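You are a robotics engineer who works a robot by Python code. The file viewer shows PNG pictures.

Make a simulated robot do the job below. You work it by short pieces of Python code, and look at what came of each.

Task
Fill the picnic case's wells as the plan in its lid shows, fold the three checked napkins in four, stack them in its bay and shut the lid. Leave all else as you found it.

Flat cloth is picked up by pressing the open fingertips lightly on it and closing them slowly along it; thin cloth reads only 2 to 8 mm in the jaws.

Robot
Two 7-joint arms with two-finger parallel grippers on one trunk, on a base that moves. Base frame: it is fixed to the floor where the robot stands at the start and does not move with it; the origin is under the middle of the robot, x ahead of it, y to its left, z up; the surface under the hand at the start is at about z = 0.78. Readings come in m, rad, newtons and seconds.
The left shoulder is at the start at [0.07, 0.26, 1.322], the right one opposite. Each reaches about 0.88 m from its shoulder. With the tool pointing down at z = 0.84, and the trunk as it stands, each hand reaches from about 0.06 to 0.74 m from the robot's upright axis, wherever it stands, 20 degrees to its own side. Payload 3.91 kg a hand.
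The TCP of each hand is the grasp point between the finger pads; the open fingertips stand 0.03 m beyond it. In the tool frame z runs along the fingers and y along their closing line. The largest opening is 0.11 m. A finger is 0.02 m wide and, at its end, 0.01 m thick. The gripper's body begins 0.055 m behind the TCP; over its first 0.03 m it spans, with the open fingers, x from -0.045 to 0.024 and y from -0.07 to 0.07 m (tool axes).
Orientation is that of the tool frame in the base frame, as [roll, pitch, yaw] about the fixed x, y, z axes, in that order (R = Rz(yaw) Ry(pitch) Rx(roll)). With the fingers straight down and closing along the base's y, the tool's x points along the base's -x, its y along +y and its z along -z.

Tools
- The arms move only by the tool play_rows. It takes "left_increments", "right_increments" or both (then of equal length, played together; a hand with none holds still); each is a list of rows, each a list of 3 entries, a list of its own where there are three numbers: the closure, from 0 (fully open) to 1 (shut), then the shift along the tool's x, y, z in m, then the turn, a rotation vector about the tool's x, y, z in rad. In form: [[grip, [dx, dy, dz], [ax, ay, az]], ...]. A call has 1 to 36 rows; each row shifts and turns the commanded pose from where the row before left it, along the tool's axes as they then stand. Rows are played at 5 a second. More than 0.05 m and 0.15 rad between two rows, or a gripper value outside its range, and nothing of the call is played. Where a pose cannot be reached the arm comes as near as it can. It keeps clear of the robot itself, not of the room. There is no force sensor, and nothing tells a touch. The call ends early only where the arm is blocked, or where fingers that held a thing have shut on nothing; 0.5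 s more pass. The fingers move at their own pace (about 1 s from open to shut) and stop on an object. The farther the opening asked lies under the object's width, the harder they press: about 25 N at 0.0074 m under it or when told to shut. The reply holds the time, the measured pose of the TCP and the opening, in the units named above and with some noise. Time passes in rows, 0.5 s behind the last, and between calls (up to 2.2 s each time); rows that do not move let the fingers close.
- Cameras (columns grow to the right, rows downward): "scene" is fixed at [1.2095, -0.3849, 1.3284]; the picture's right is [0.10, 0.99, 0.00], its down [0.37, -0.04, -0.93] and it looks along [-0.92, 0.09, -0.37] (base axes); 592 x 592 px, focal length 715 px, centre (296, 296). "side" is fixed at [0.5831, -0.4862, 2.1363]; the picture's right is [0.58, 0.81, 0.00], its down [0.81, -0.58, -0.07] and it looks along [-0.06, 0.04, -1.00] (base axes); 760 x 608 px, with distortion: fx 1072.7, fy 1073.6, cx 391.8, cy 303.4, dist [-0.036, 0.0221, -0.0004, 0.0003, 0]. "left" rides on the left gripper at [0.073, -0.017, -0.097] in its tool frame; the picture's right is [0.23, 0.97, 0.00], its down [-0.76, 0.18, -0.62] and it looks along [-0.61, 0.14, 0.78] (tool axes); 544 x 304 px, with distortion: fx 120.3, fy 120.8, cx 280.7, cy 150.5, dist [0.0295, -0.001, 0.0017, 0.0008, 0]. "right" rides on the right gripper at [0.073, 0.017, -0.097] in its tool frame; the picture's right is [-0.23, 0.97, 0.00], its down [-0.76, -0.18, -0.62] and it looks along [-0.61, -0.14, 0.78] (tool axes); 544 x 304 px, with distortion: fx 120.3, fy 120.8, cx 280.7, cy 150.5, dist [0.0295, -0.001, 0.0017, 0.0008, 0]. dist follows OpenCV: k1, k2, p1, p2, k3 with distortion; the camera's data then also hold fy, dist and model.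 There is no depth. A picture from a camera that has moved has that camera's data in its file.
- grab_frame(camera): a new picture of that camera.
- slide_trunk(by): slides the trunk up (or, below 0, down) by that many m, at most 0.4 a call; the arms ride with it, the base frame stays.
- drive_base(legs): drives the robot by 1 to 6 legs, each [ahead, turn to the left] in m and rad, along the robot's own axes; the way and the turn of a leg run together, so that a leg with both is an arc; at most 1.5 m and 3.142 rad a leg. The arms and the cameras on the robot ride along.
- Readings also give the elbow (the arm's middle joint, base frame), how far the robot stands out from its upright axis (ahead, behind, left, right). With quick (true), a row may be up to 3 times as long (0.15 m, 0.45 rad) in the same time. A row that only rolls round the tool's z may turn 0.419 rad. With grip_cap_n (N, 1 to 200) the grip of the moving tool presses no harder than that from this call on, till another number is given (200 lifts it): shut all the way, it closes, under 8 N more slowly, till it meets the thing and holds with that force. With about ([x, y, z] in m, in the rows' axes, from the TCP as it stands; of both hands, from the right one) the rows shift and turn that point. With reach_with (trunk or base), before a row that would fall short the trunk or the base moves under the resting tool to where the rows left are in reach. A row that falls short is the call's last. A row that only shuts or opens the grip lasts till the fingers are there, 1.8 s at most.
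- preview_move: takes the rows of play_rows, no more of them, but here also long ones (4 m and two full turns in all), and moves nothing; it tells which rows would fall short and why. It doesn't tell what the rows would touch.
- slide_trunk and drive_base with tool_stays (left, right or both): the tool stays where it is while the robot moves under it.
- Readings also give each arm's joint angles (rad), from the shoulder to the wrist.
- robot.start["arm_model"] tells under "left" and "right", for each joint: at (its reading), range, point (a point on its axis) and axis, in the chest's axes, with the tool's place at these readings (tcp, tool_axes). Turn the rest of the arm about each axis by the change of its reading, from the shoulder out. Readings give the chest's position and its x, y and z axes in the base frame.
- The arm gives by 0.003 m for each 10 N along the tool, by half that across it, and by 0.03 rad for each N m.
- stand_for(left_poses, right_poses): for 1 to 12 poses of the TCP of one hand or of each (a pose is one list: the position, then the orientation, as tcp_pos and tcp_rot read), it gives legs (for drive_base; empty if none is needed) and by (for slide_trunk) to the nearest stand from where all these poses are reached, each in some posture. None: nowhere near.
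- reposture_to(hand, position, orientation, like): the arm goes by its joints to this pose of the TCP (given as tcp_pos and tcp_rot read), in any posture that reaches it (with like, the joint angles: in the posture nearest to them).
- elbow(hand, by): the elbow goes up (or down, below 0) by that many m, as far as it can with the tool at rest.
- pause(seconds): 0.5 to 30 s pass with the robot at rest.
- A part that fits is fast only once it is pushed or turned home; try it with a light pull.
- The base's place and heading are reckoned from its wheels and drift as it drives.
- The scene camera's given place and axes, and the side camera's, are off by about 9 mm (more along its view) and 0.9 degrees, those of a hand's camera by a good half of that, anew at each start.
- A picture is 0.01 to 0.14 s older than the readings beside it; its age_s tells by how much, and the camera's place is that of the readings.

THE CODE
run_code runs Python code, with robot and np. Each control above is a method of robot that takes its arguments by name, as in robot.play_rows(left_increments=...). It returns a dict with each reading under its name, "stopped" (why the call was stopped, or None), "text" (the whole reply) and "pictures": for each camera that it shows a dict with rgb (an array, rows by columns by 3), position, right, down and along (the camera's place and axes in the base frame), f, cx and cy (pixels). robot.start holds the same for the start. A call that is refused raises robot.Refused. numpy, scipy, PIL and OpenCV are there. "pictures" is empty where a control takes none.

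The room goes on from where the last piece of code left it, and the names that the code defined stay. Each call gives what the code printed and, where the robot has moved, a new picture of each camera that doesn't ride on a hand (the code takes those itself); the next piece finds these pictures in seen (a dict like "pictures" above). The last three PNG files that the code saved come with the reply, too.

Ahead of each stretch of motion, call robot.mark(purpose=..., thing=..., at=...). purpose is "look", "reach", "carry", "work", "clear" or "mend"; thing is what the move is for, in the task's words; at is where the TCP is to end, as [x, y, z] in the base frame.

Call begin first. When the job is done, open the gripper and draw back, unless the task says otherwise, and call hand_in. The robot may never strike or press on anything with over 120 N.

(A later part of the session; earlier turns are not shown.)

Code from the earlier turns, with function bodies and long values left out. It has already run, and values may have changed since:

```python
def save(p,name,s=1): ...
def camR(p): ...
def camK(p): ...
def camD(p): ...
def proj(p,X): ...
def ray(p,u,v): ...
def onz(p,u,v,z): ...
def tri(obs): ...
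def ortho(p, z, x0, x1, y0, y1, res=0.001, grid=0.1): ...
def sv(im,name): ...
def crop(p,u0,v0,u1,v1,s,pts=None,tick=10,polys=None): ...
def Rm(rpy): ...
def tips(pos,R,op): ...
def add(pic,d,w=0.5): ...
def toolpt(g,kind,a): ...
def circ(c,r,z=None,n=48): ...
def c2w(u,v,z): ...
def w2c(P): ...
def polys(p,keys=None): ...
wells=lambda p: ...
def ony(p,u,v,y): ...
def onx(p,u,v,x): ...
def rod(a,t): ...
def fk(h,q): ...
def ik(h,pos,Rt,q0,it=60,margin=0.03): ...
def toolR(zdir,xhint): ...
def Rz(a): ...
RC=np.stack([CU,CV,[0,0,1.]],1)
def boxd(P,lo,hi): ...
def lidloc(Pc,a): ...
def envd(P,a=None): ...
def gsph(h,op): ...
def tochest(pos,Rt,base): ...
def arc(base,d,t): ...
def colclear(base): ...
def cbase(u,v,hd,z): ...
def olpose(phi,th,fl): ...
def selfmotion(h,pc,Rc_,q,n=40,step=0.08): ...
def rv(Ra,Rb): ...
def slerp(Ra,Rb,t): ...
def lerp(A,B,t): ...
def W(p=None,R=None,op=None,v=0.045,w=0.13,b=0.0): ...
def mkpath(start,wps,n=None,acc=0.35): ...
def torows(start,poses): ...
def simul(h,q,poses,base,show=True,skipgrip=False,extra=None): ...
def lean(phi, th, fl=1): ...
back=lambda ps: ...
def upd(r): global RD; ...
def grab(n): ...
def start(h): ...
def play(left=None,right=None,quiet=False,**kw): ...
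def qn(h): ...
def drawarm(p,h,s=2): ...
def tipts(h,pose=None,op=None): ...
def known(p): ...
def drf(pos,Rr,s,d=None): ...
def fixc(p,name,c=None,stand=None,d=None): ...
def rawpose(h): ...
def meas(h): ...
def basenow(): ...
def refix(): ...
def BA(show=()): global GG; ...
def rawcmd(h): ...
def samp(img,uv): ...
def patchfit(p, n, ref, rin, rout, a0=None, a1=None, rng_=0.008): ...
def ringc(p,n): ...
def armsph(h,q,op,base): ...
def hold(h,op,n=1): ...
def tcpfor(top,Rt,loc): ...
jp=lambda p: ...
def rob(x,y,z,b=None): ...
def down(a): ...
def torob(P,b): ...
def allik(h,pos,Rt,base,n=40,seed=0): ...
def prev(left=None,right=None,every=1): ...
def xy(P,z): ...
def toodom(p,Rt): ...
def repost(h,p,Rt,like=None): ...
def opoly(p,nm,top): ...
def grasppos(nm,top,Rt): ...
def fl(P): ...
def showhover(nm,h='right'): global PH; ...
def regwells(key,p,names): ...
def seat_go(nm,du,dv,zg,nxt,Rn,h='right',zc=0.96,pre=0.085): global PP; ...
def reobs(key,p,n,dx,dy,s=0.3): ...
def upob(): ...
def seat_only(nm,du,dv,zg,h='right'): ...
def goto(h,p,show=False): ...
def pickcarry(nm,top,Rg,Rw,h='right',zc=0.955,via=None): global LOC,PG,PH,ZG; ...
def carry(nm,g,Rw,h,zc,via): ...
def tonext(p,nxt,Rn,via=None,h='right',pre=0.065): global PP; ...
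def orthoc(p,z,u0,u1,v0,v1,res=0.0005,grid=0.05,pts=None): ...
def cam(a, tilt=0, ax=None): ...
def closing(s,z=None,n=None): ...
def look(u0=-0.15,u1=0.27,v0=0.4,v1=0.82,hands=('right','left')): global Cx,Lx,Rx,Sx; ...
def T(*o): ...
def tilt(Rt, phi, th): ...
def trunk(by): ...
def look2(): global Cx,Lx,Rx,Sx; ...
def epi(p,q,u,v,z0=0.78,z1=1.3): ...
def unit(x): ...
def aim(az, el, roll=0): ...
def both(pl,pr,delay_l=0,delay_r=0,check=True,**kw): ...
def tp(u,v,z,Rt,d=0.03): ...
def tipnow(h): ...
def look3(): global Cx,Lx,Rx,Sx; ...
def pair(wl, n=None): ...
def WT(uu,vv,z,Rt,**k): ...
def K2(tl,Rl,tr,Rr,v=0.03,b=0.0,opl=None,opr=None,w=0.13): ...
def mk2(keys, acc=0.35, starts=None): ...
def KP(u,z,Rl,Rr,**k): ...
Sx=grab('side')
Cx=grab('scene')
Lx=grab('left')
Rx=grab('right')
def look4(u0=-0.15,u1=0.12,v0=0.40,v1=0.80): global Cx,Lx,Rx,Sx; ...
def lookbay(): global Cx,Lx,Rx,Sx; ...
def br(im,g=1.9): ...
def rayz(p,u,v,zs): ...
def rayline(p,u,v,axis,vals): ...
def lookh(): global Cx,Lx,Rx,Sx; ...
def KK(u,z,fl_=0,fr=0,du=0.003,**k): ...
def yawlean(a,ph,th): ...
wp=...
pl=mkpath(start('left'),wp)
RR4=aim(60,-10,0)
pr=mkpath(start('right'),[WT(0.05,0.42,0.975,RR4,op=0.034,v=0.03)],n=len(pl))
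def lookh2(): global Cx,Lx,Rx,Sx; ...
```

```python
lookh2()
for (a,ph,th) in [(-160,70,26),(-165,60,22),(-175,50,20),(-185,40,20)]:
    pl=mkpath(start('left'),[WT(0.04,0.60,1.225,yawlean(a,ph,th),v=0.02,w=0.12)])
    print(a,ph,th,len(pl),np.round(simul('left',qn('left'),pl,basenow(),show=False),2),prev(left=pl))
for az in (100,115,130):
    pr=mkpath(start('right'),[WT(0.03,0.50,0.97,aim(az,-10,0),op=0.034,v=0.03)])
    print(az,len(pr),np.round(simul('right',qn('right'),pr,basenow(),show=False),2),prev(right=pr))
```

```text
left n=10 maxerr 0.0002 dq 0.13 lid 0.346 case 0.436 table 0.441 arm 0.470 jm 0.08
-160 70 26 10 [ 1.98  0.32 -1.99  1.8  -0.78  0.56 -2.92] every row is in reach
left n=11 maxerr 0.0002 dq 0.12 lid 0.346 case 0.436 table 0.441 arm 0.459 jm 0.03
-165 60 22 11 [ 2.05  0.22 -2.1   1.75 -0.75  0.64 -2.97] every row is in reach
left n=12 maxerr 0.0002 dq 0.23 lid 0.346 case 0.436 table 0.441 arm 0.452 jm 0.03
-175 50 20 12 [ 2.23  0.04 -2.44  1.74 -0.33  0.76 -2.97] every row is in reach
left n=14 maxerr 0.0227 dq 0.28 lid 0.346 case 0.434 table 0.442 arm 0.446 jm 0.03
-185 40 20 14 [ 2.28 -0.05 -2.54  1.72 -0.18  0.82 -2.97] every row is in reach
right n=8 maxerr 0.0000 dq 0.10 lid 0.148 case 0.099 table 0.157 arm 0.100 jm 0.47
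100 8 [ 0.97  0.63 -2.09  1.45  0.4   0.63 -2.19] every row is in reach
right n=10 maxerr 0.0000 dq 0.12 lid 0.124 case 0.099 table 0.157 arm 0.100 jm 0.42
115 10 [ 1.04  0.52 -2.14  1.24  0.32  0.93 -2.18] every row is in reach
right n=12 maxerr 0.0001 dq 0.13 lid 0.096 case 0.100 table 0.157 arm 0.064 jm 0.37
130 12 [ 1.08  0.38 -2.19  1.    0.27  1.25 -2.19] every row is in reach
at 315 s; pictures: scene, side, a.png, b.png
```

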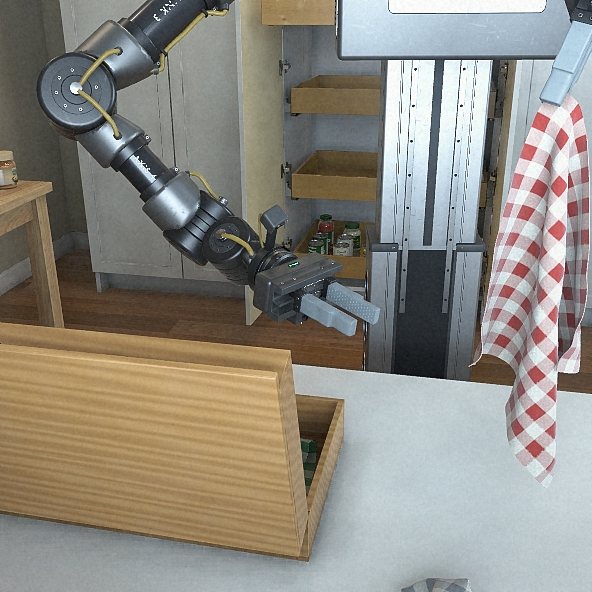

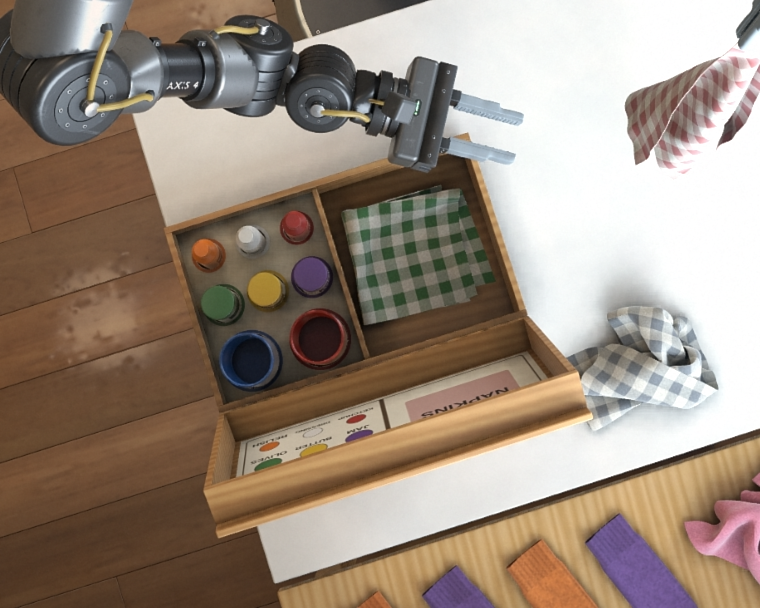

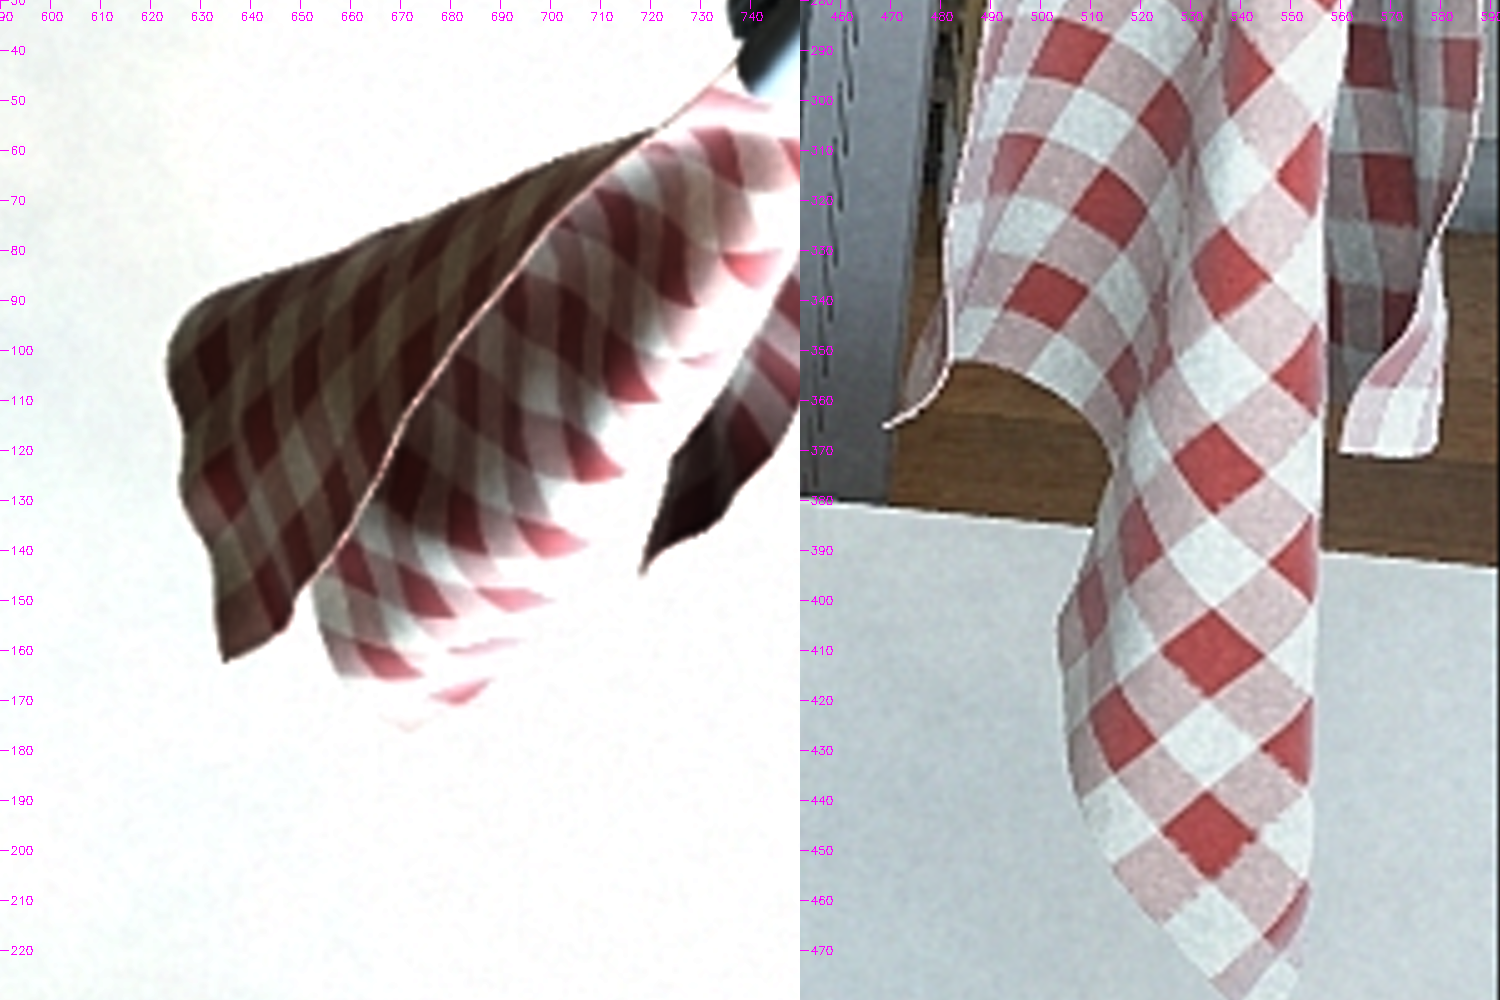

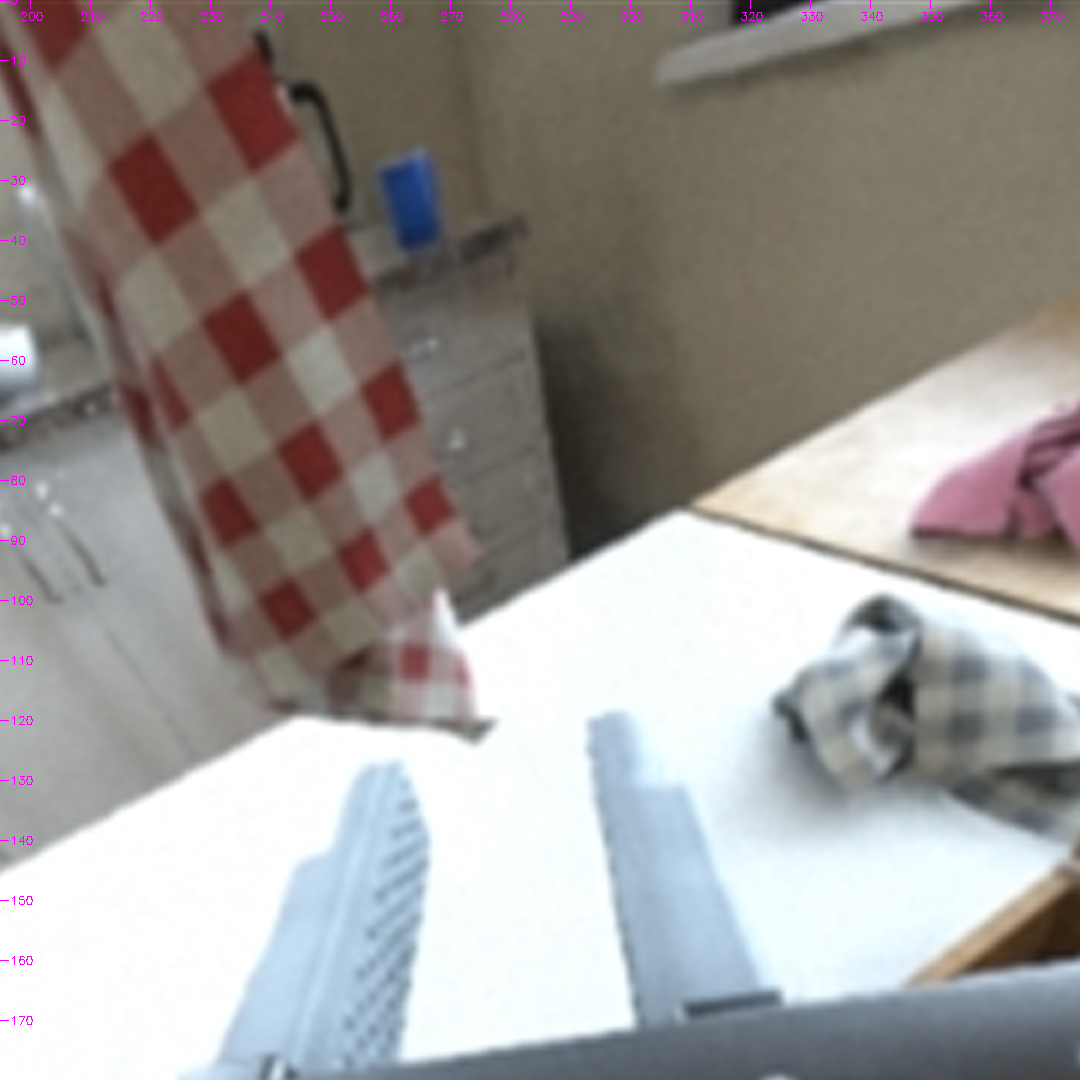

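```python
RLy=yawlean(-163,62,23)
pl=mkpath(start('left'),[WT(0.04,0.60,1.225,RLy,v=0.02,w=0.10)])
RR4=aim(112,-10,0)
pr=mkpath(start('right'),[WT(0.06,0.45,0.97,RR4,op=0.036,v=0.03)],n=len(pl)+3)
both(pl,pr); lookh2()
```

```text
left n=15 maxerr 0.0002 dq 0.10 lid 0.346 case 0.436 table 0.441 arm 0.460 jm 0.03
right n=15 maxerr 0.0002 dq 0.09 lid 0.099 case 0.099 table 0.158 arm 0.090 jm 0.44
left at [ 0.5    -0.0452  1.2529] case [0.0459 0.6108 1.2529] err mm [0.5 0.3 0.3] rot [-0.006 -0.     0.002] op 0.0017 q [2.012, 0.251, -2.026, 1.749, -0.82, 0.621, -2.972] elbow [-0.07  0.88  1.57] chest z 1.4248
right at [ 0.466  -0.2328  0.9769] case [0.072  0.4218 0.9769] err mm [ 0.6 -1.   1.7] rot [-0.001  0.002  0.005] op 0.0365 q [1.031, 0.602, -2.129, 1.182, 0.382, 1.025, -2.126] elbow [0.01 0.1  1.24] chest z 1.4248
at 319 s; pictures: scene, side, a.png, b.png
```

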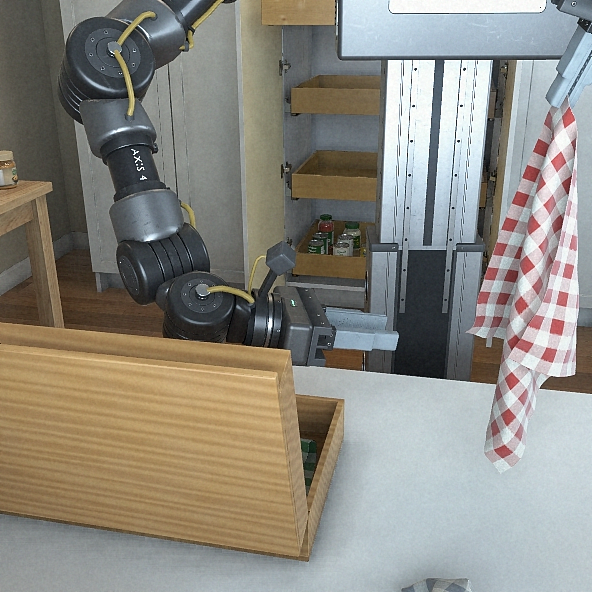

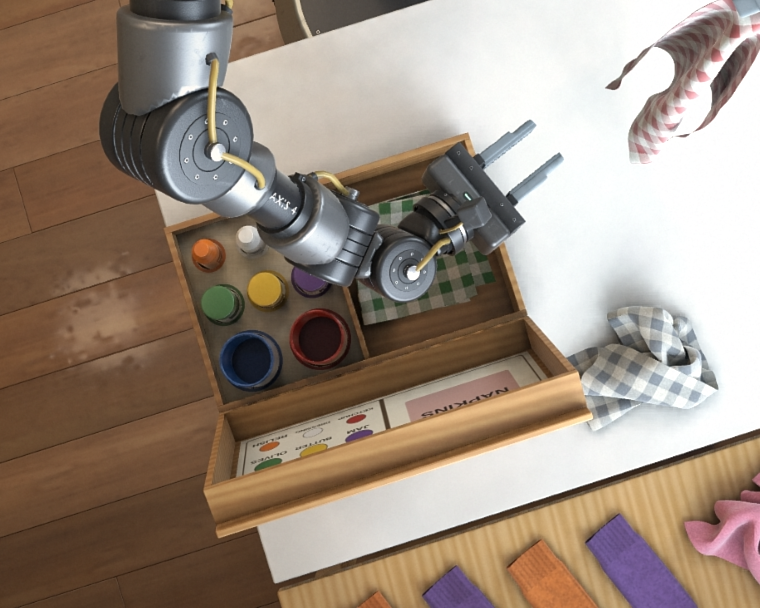

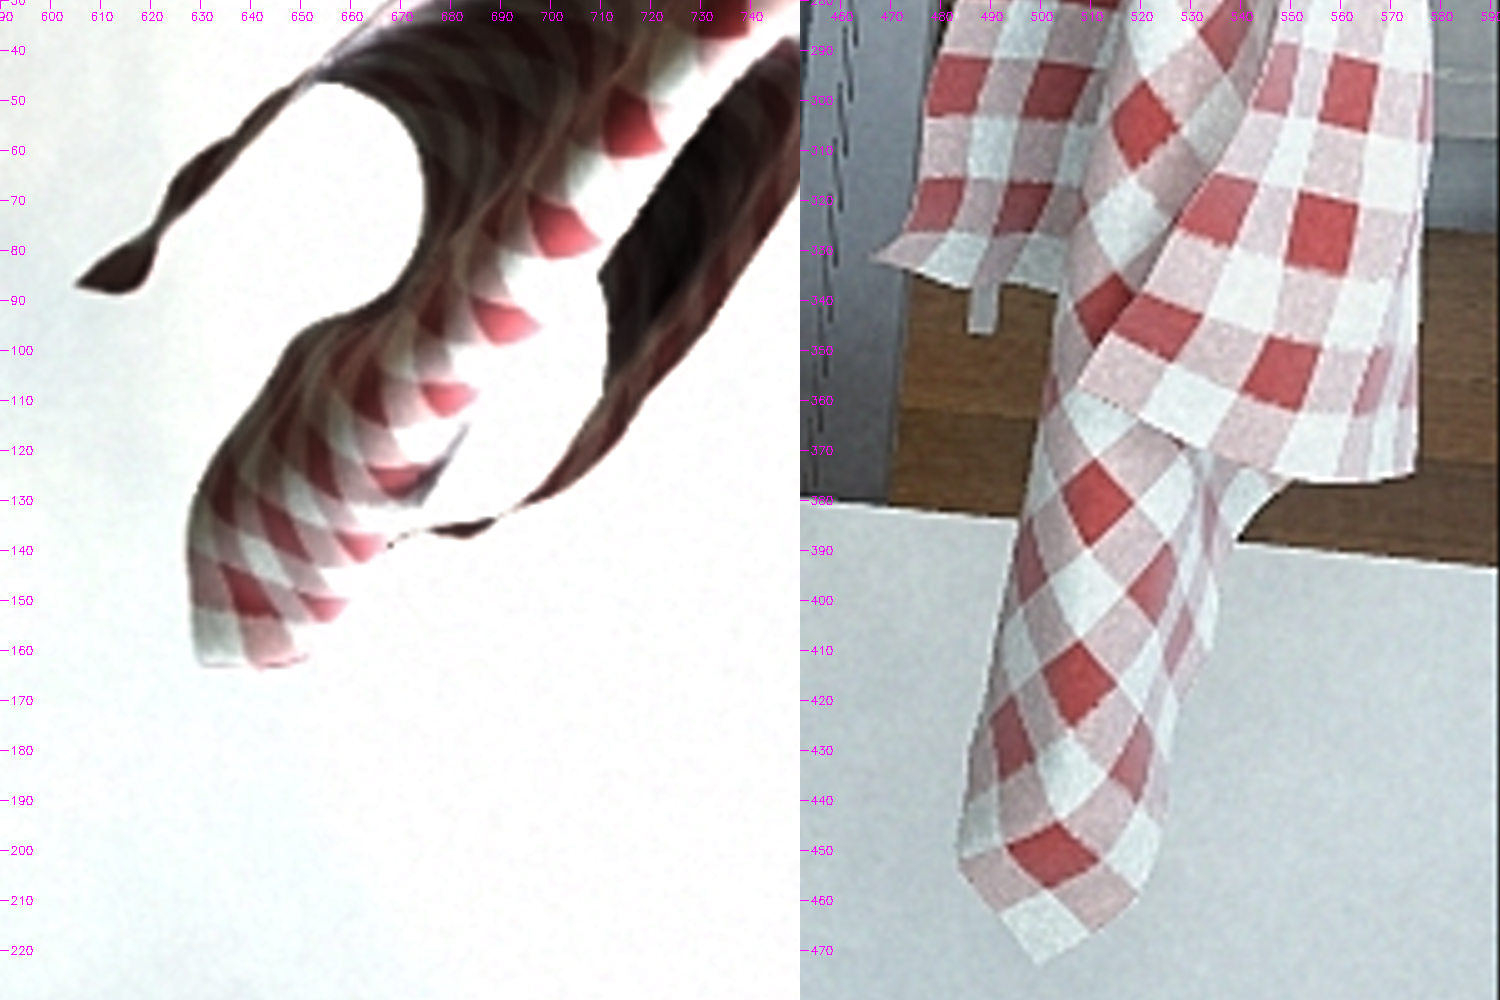

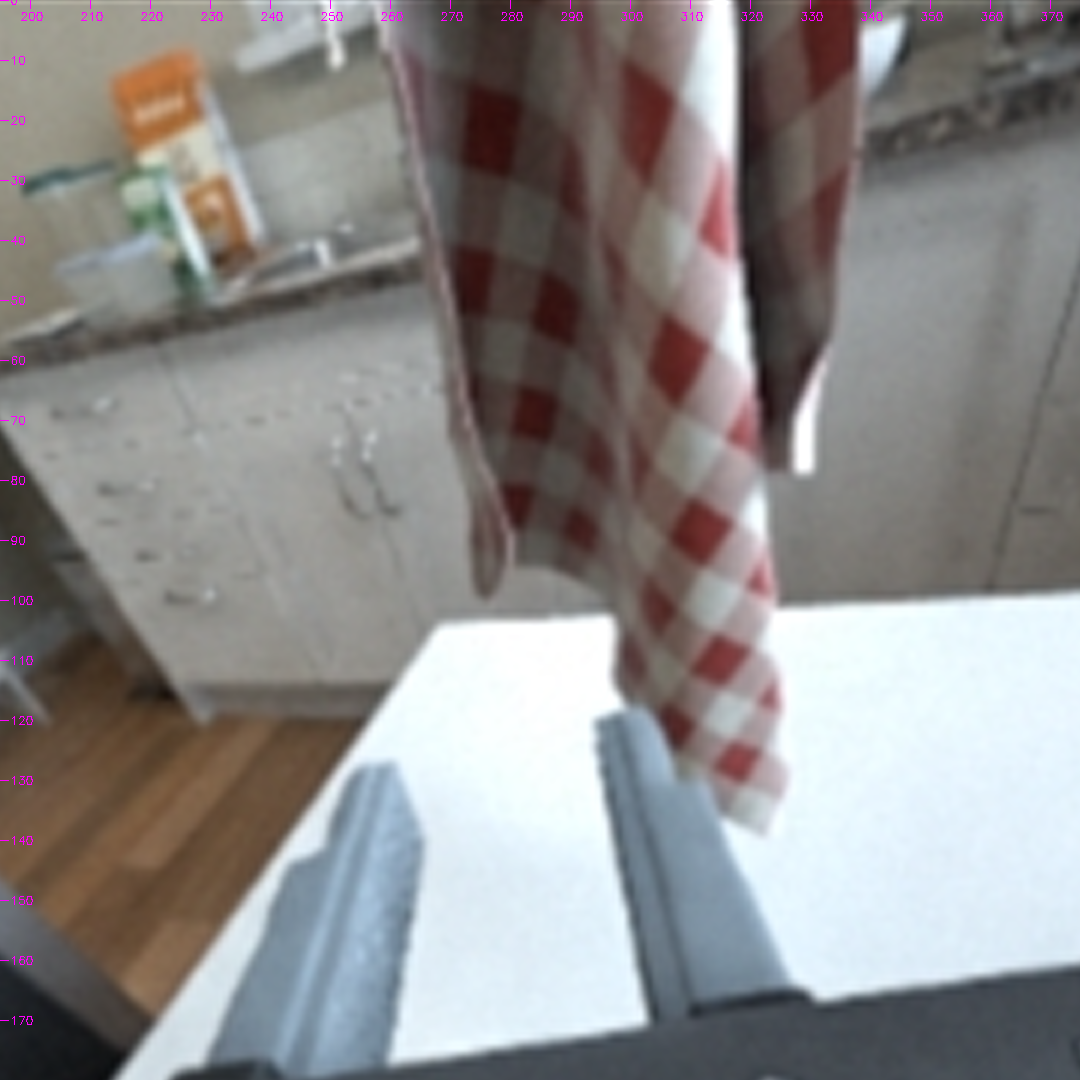

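```python
C0=T((Sx,605,87.3),(Cx,466.3,332)); T((Sx,619,84),(Cx,478,335))
lookh2()
```

```text
[0.0215 0.5335 0.9613] [[0.8, -0.4], [-0.8, 0.2]]
[0.0225 0.5485 0.9597] [[-0.5, 0.2], [0.5, -0.1]]
at 321 s; pictures: a.png, b.png
```

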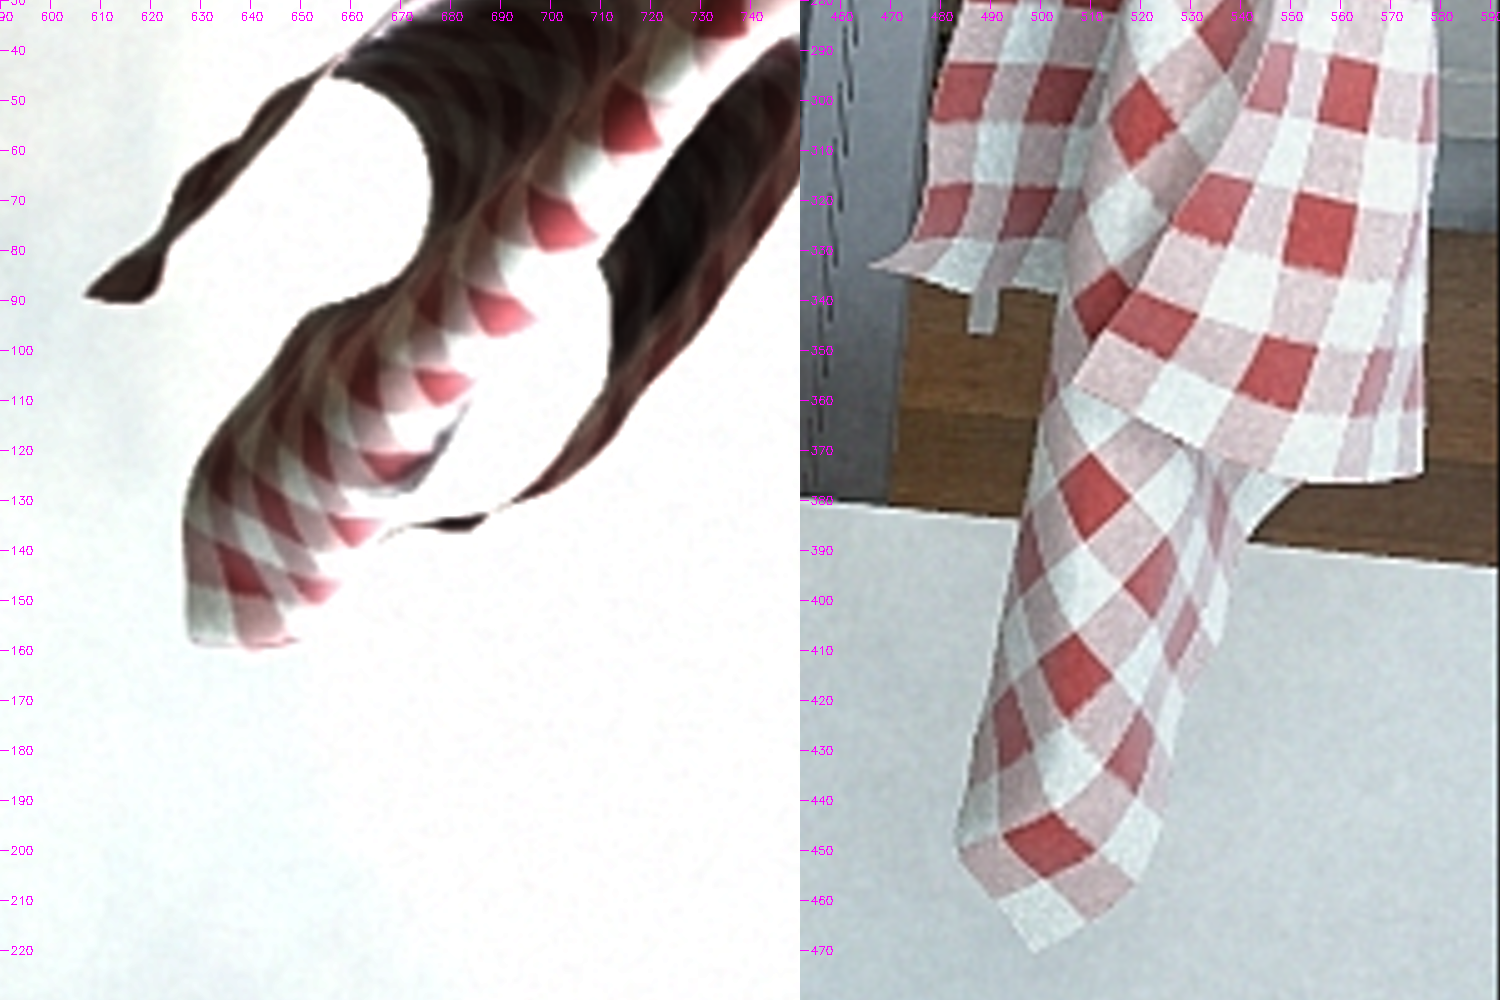

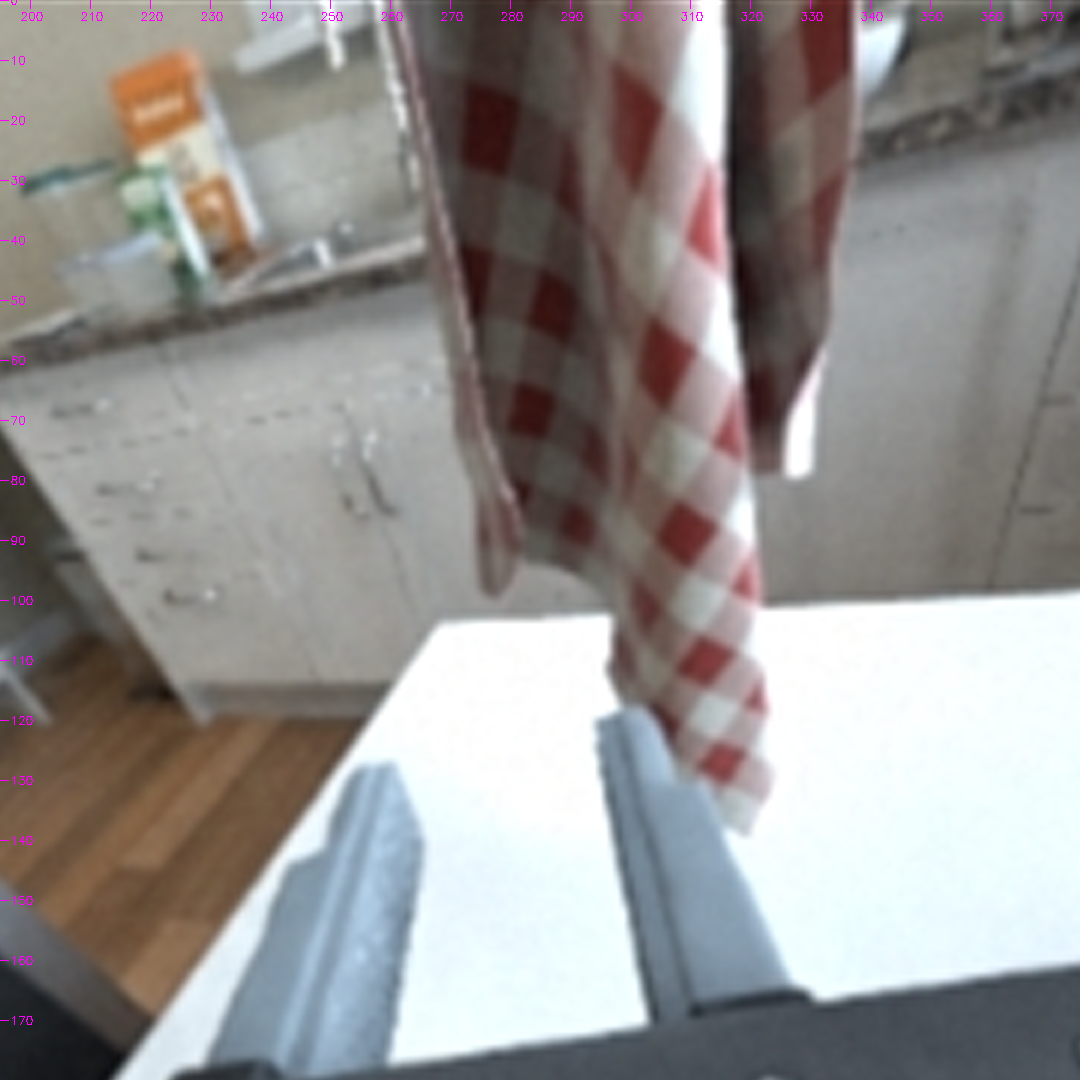

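```python
RR5=aim(106,-4,0); dR=RC.T@RR5[:,2]; TR=np.array([0.0195,0.554,0.9655])
p=mkpath(start('right'),[WT(*(TR-0.04*dR),RR5,v=0.022,b=0.015),WT(*TR,RR5,v=0.014)])
p+=[(p[-1][0],RR5,o) for o in (0.022,0.0,0.0)]
goto('right',p); lookh2()
```

```text
right n=10 maxerr 0.0002 dq 0.05 lid 0.105 case 0.089 table 0.142 arm 0.071 jm 0.45
right at [ 0.457  -0.1219  0.9695] case [0.0288 0.5245 0.9695] err mm [ 0.8 -1.   1.9] rot [0.    0.002 0.   ] op 0.0017 q [0.909, 0.471, -2.033, 1.253, 0.431, 0.791, -2.145] elbow [-0.01  0.14  1.2 ] chest z 1.4247
at 324 s; pictures: scene, side, a.png, b.png
```

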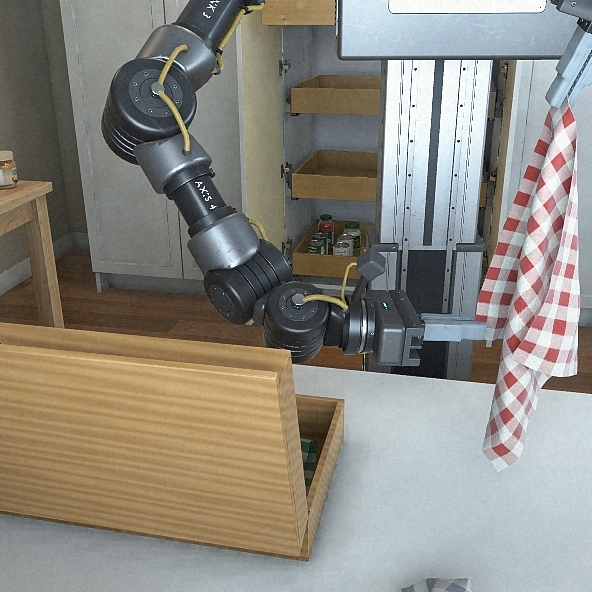

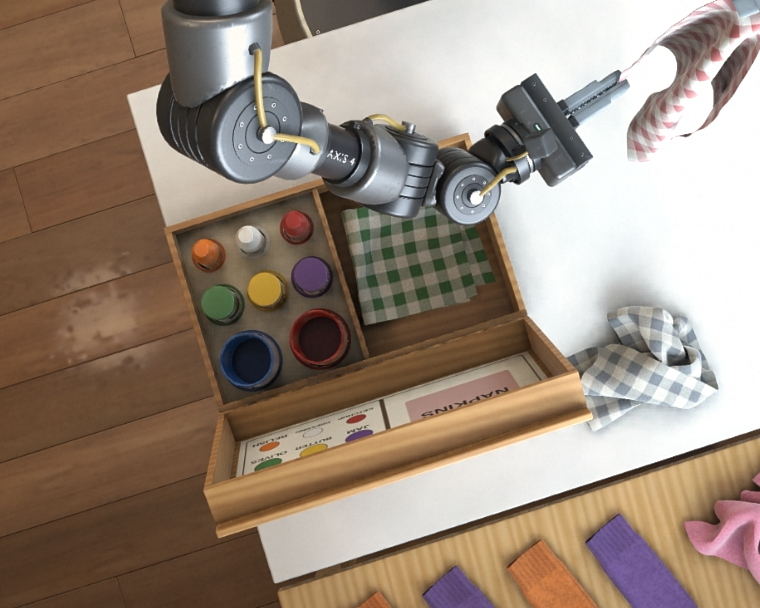

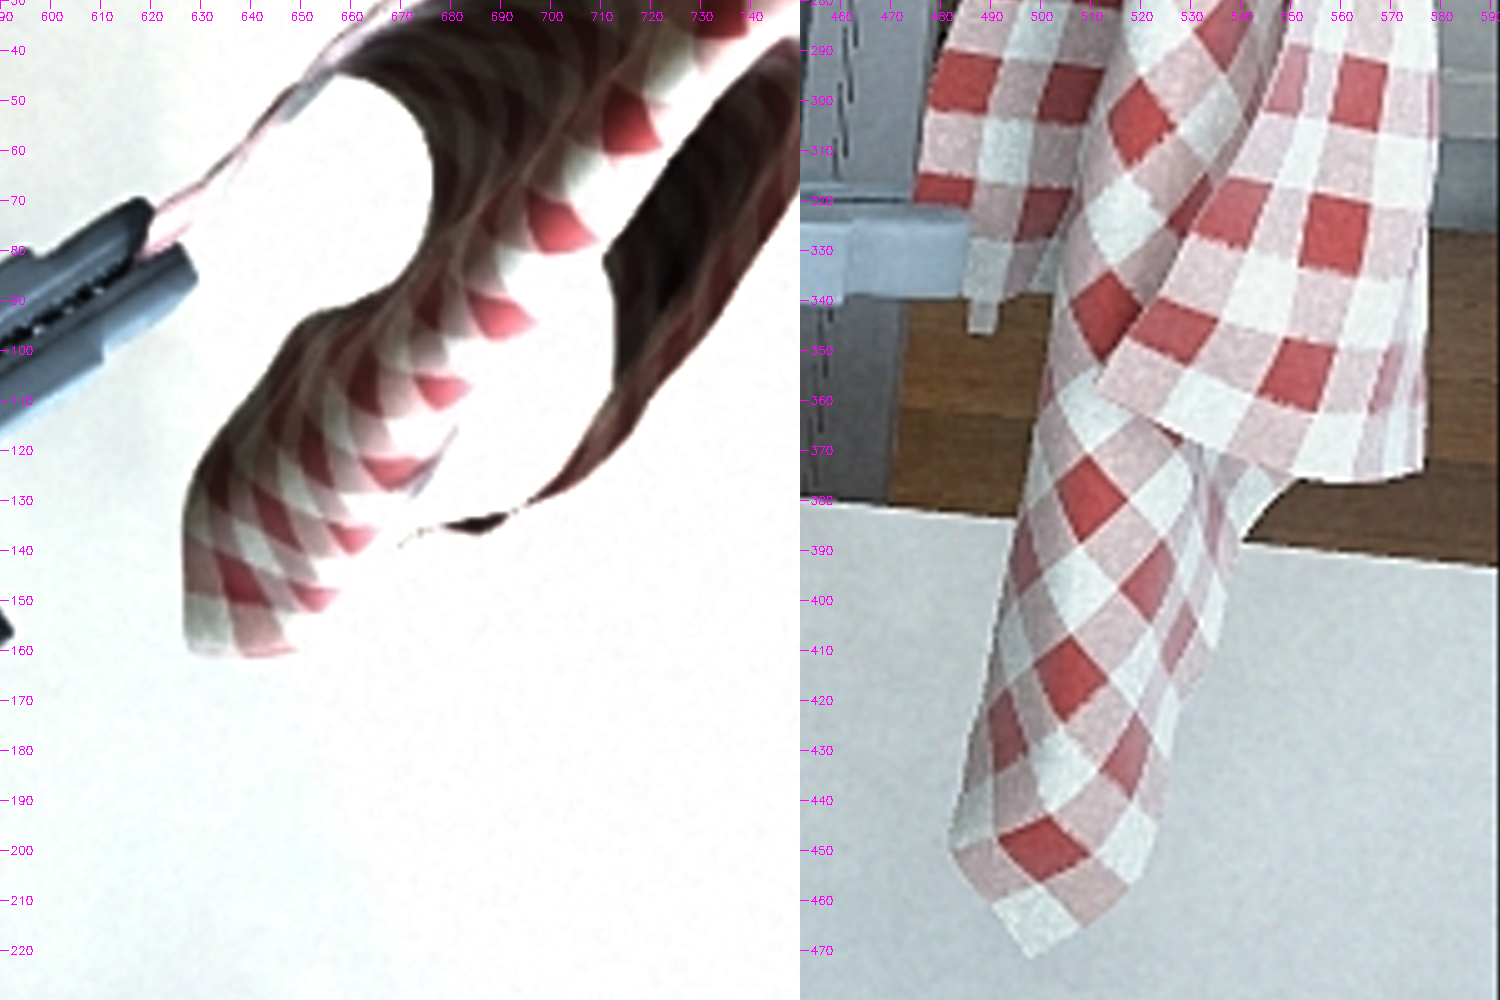

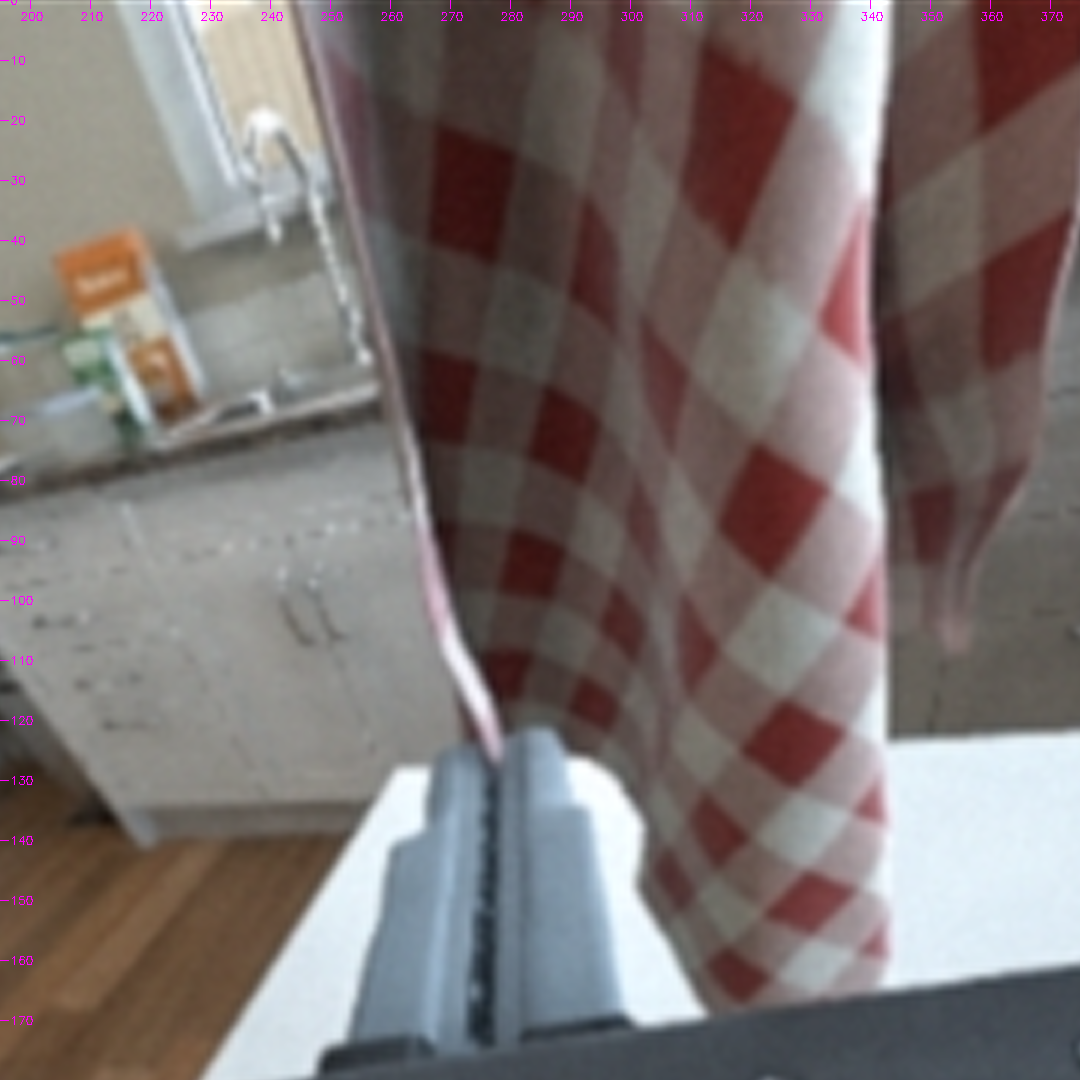

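```python
RLs=tilt(cam(-90),90,44); RRs=tilt(cam(90),-90,17)
vl,vr=0.728,0.466
def KK(u,z,fl_=0,fr=0,du=0.0,**k):
    return K2((u+du,vl,z),tilt(RLs,0,fl_),(u-du,vr,z),tilt(RRs,0,fr),**k)
k1=[K2((0.09,0.675,1.18),slerp(RLy,RLs,0.55),(0.075,0.50,1.04),slerp(RR5,RRs,0.5),v=0.03,b=0.04),K2((0.14,vl-0.003,1.095),RLs,(0.14,vr+0.003,1.095),RRs,v=0.025)]
k2=[KK(0.095,1.038,-3,-3,v=0.025,b=0.03),KK(-0.005,0.988,-8,-8,v=0.022,b=0.03),KK(-0.095,0.945,-10,-10,v=0.02)]
k3=[KK(-0.06,0.910,-4,-4,v=0.02,b=0.02),KK(0.002,0.893,-3,4,v=0.02,b=0.03),KK(0.046,0.853,-3,12,v=0.018,b=0.015),KK(0.078,0.798,-3,14,v=0.014)]
pl,pr=mk2(k1+k2+k3)
print(np.round([np.linalg.norm((a[0]+0.03*a[1][:,2])-(b[0]+0.03*b[1][:,2])) for a,b in zip(pl,pr)],3))
print(np.round(simul('left',qn('left'),pl,basenow(),show=False),2),np.round(simul('right',qn('right'),pr,basenow(),show=False),2)); t=prev(left=pl,right=pr,every=2); print(t)
if 'every' in t:
    pl,pr=mk2(k1); robot.mark(purpose='work',thing='red checked napkin',at=fl(pl[-1][0])); both(pl,pr); look3()
```

```text
[0.259 0.248 0.236 0.227 0.223 0.221 0.221 0.223 0.228 0.239 0.251 0.257 0.259 0.261 0.262 0.262 0.262 0.262 0.262 0.262 0.262 0.262 0.262 0.262 0.262 0.262
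 0.262 0.262 0.262 0.262 0.262 0.262 0.262 0.262 0.262 0.262 0.262 0.262 0.262]
left n=39 maxerr 0.0002 dq 0.13 lid 0.366 case 0.333 table 0.012 arm 0.123 jm 0.05
right n=39 maxerr 0.0001 dq 0.15 lid 0.075 case 0.026 table 0.014 arm 0.084 jm 0.13
[ 0.95  0.28 -2.06  0.59 -0.32  0.82 -2.64] [ 1.2   0.15 -2.43  1.06 -0.37  0.35 -1.75]
every row is in reach
left n=13 maxerr 0.0001 dq 0.06 lid 0.366 case 0.421 table 0.310 arm 0.414 jm 0.05
right n=13 maxerr 0.0001 dq 0.12 lid 0.146 case 0.103 table 0.150 arm 0.083 jm 0.27
left at [0.6325 0.0537 1.1163] case [0.141  0.746  1.1163] err mm [ 1.  -0.2 -0.3] rot [-0.001 -0.002  0.005] op 0.0017 q [1.534, 0.543, -1.918, 1.286, -0.707, 0.684, -2.379] elbow [-0.09  0.98  1.4 ] chest z 1.4243
right at [ 0.5432 -0.2189  1.1253] case [0.141  0.4591 1.1253] err mm [ 0.6 -1.4  1.6] rot [0.001 0.001 0.003] op 0.0017 q [1.815, 0.398, -2.175, 1.758, -0.731, 0.141, -1.58] elbow [0.07 0.18 1.49] chest z 1.4243
at 327 s; pictures: scene, side, a.png, b.png
```

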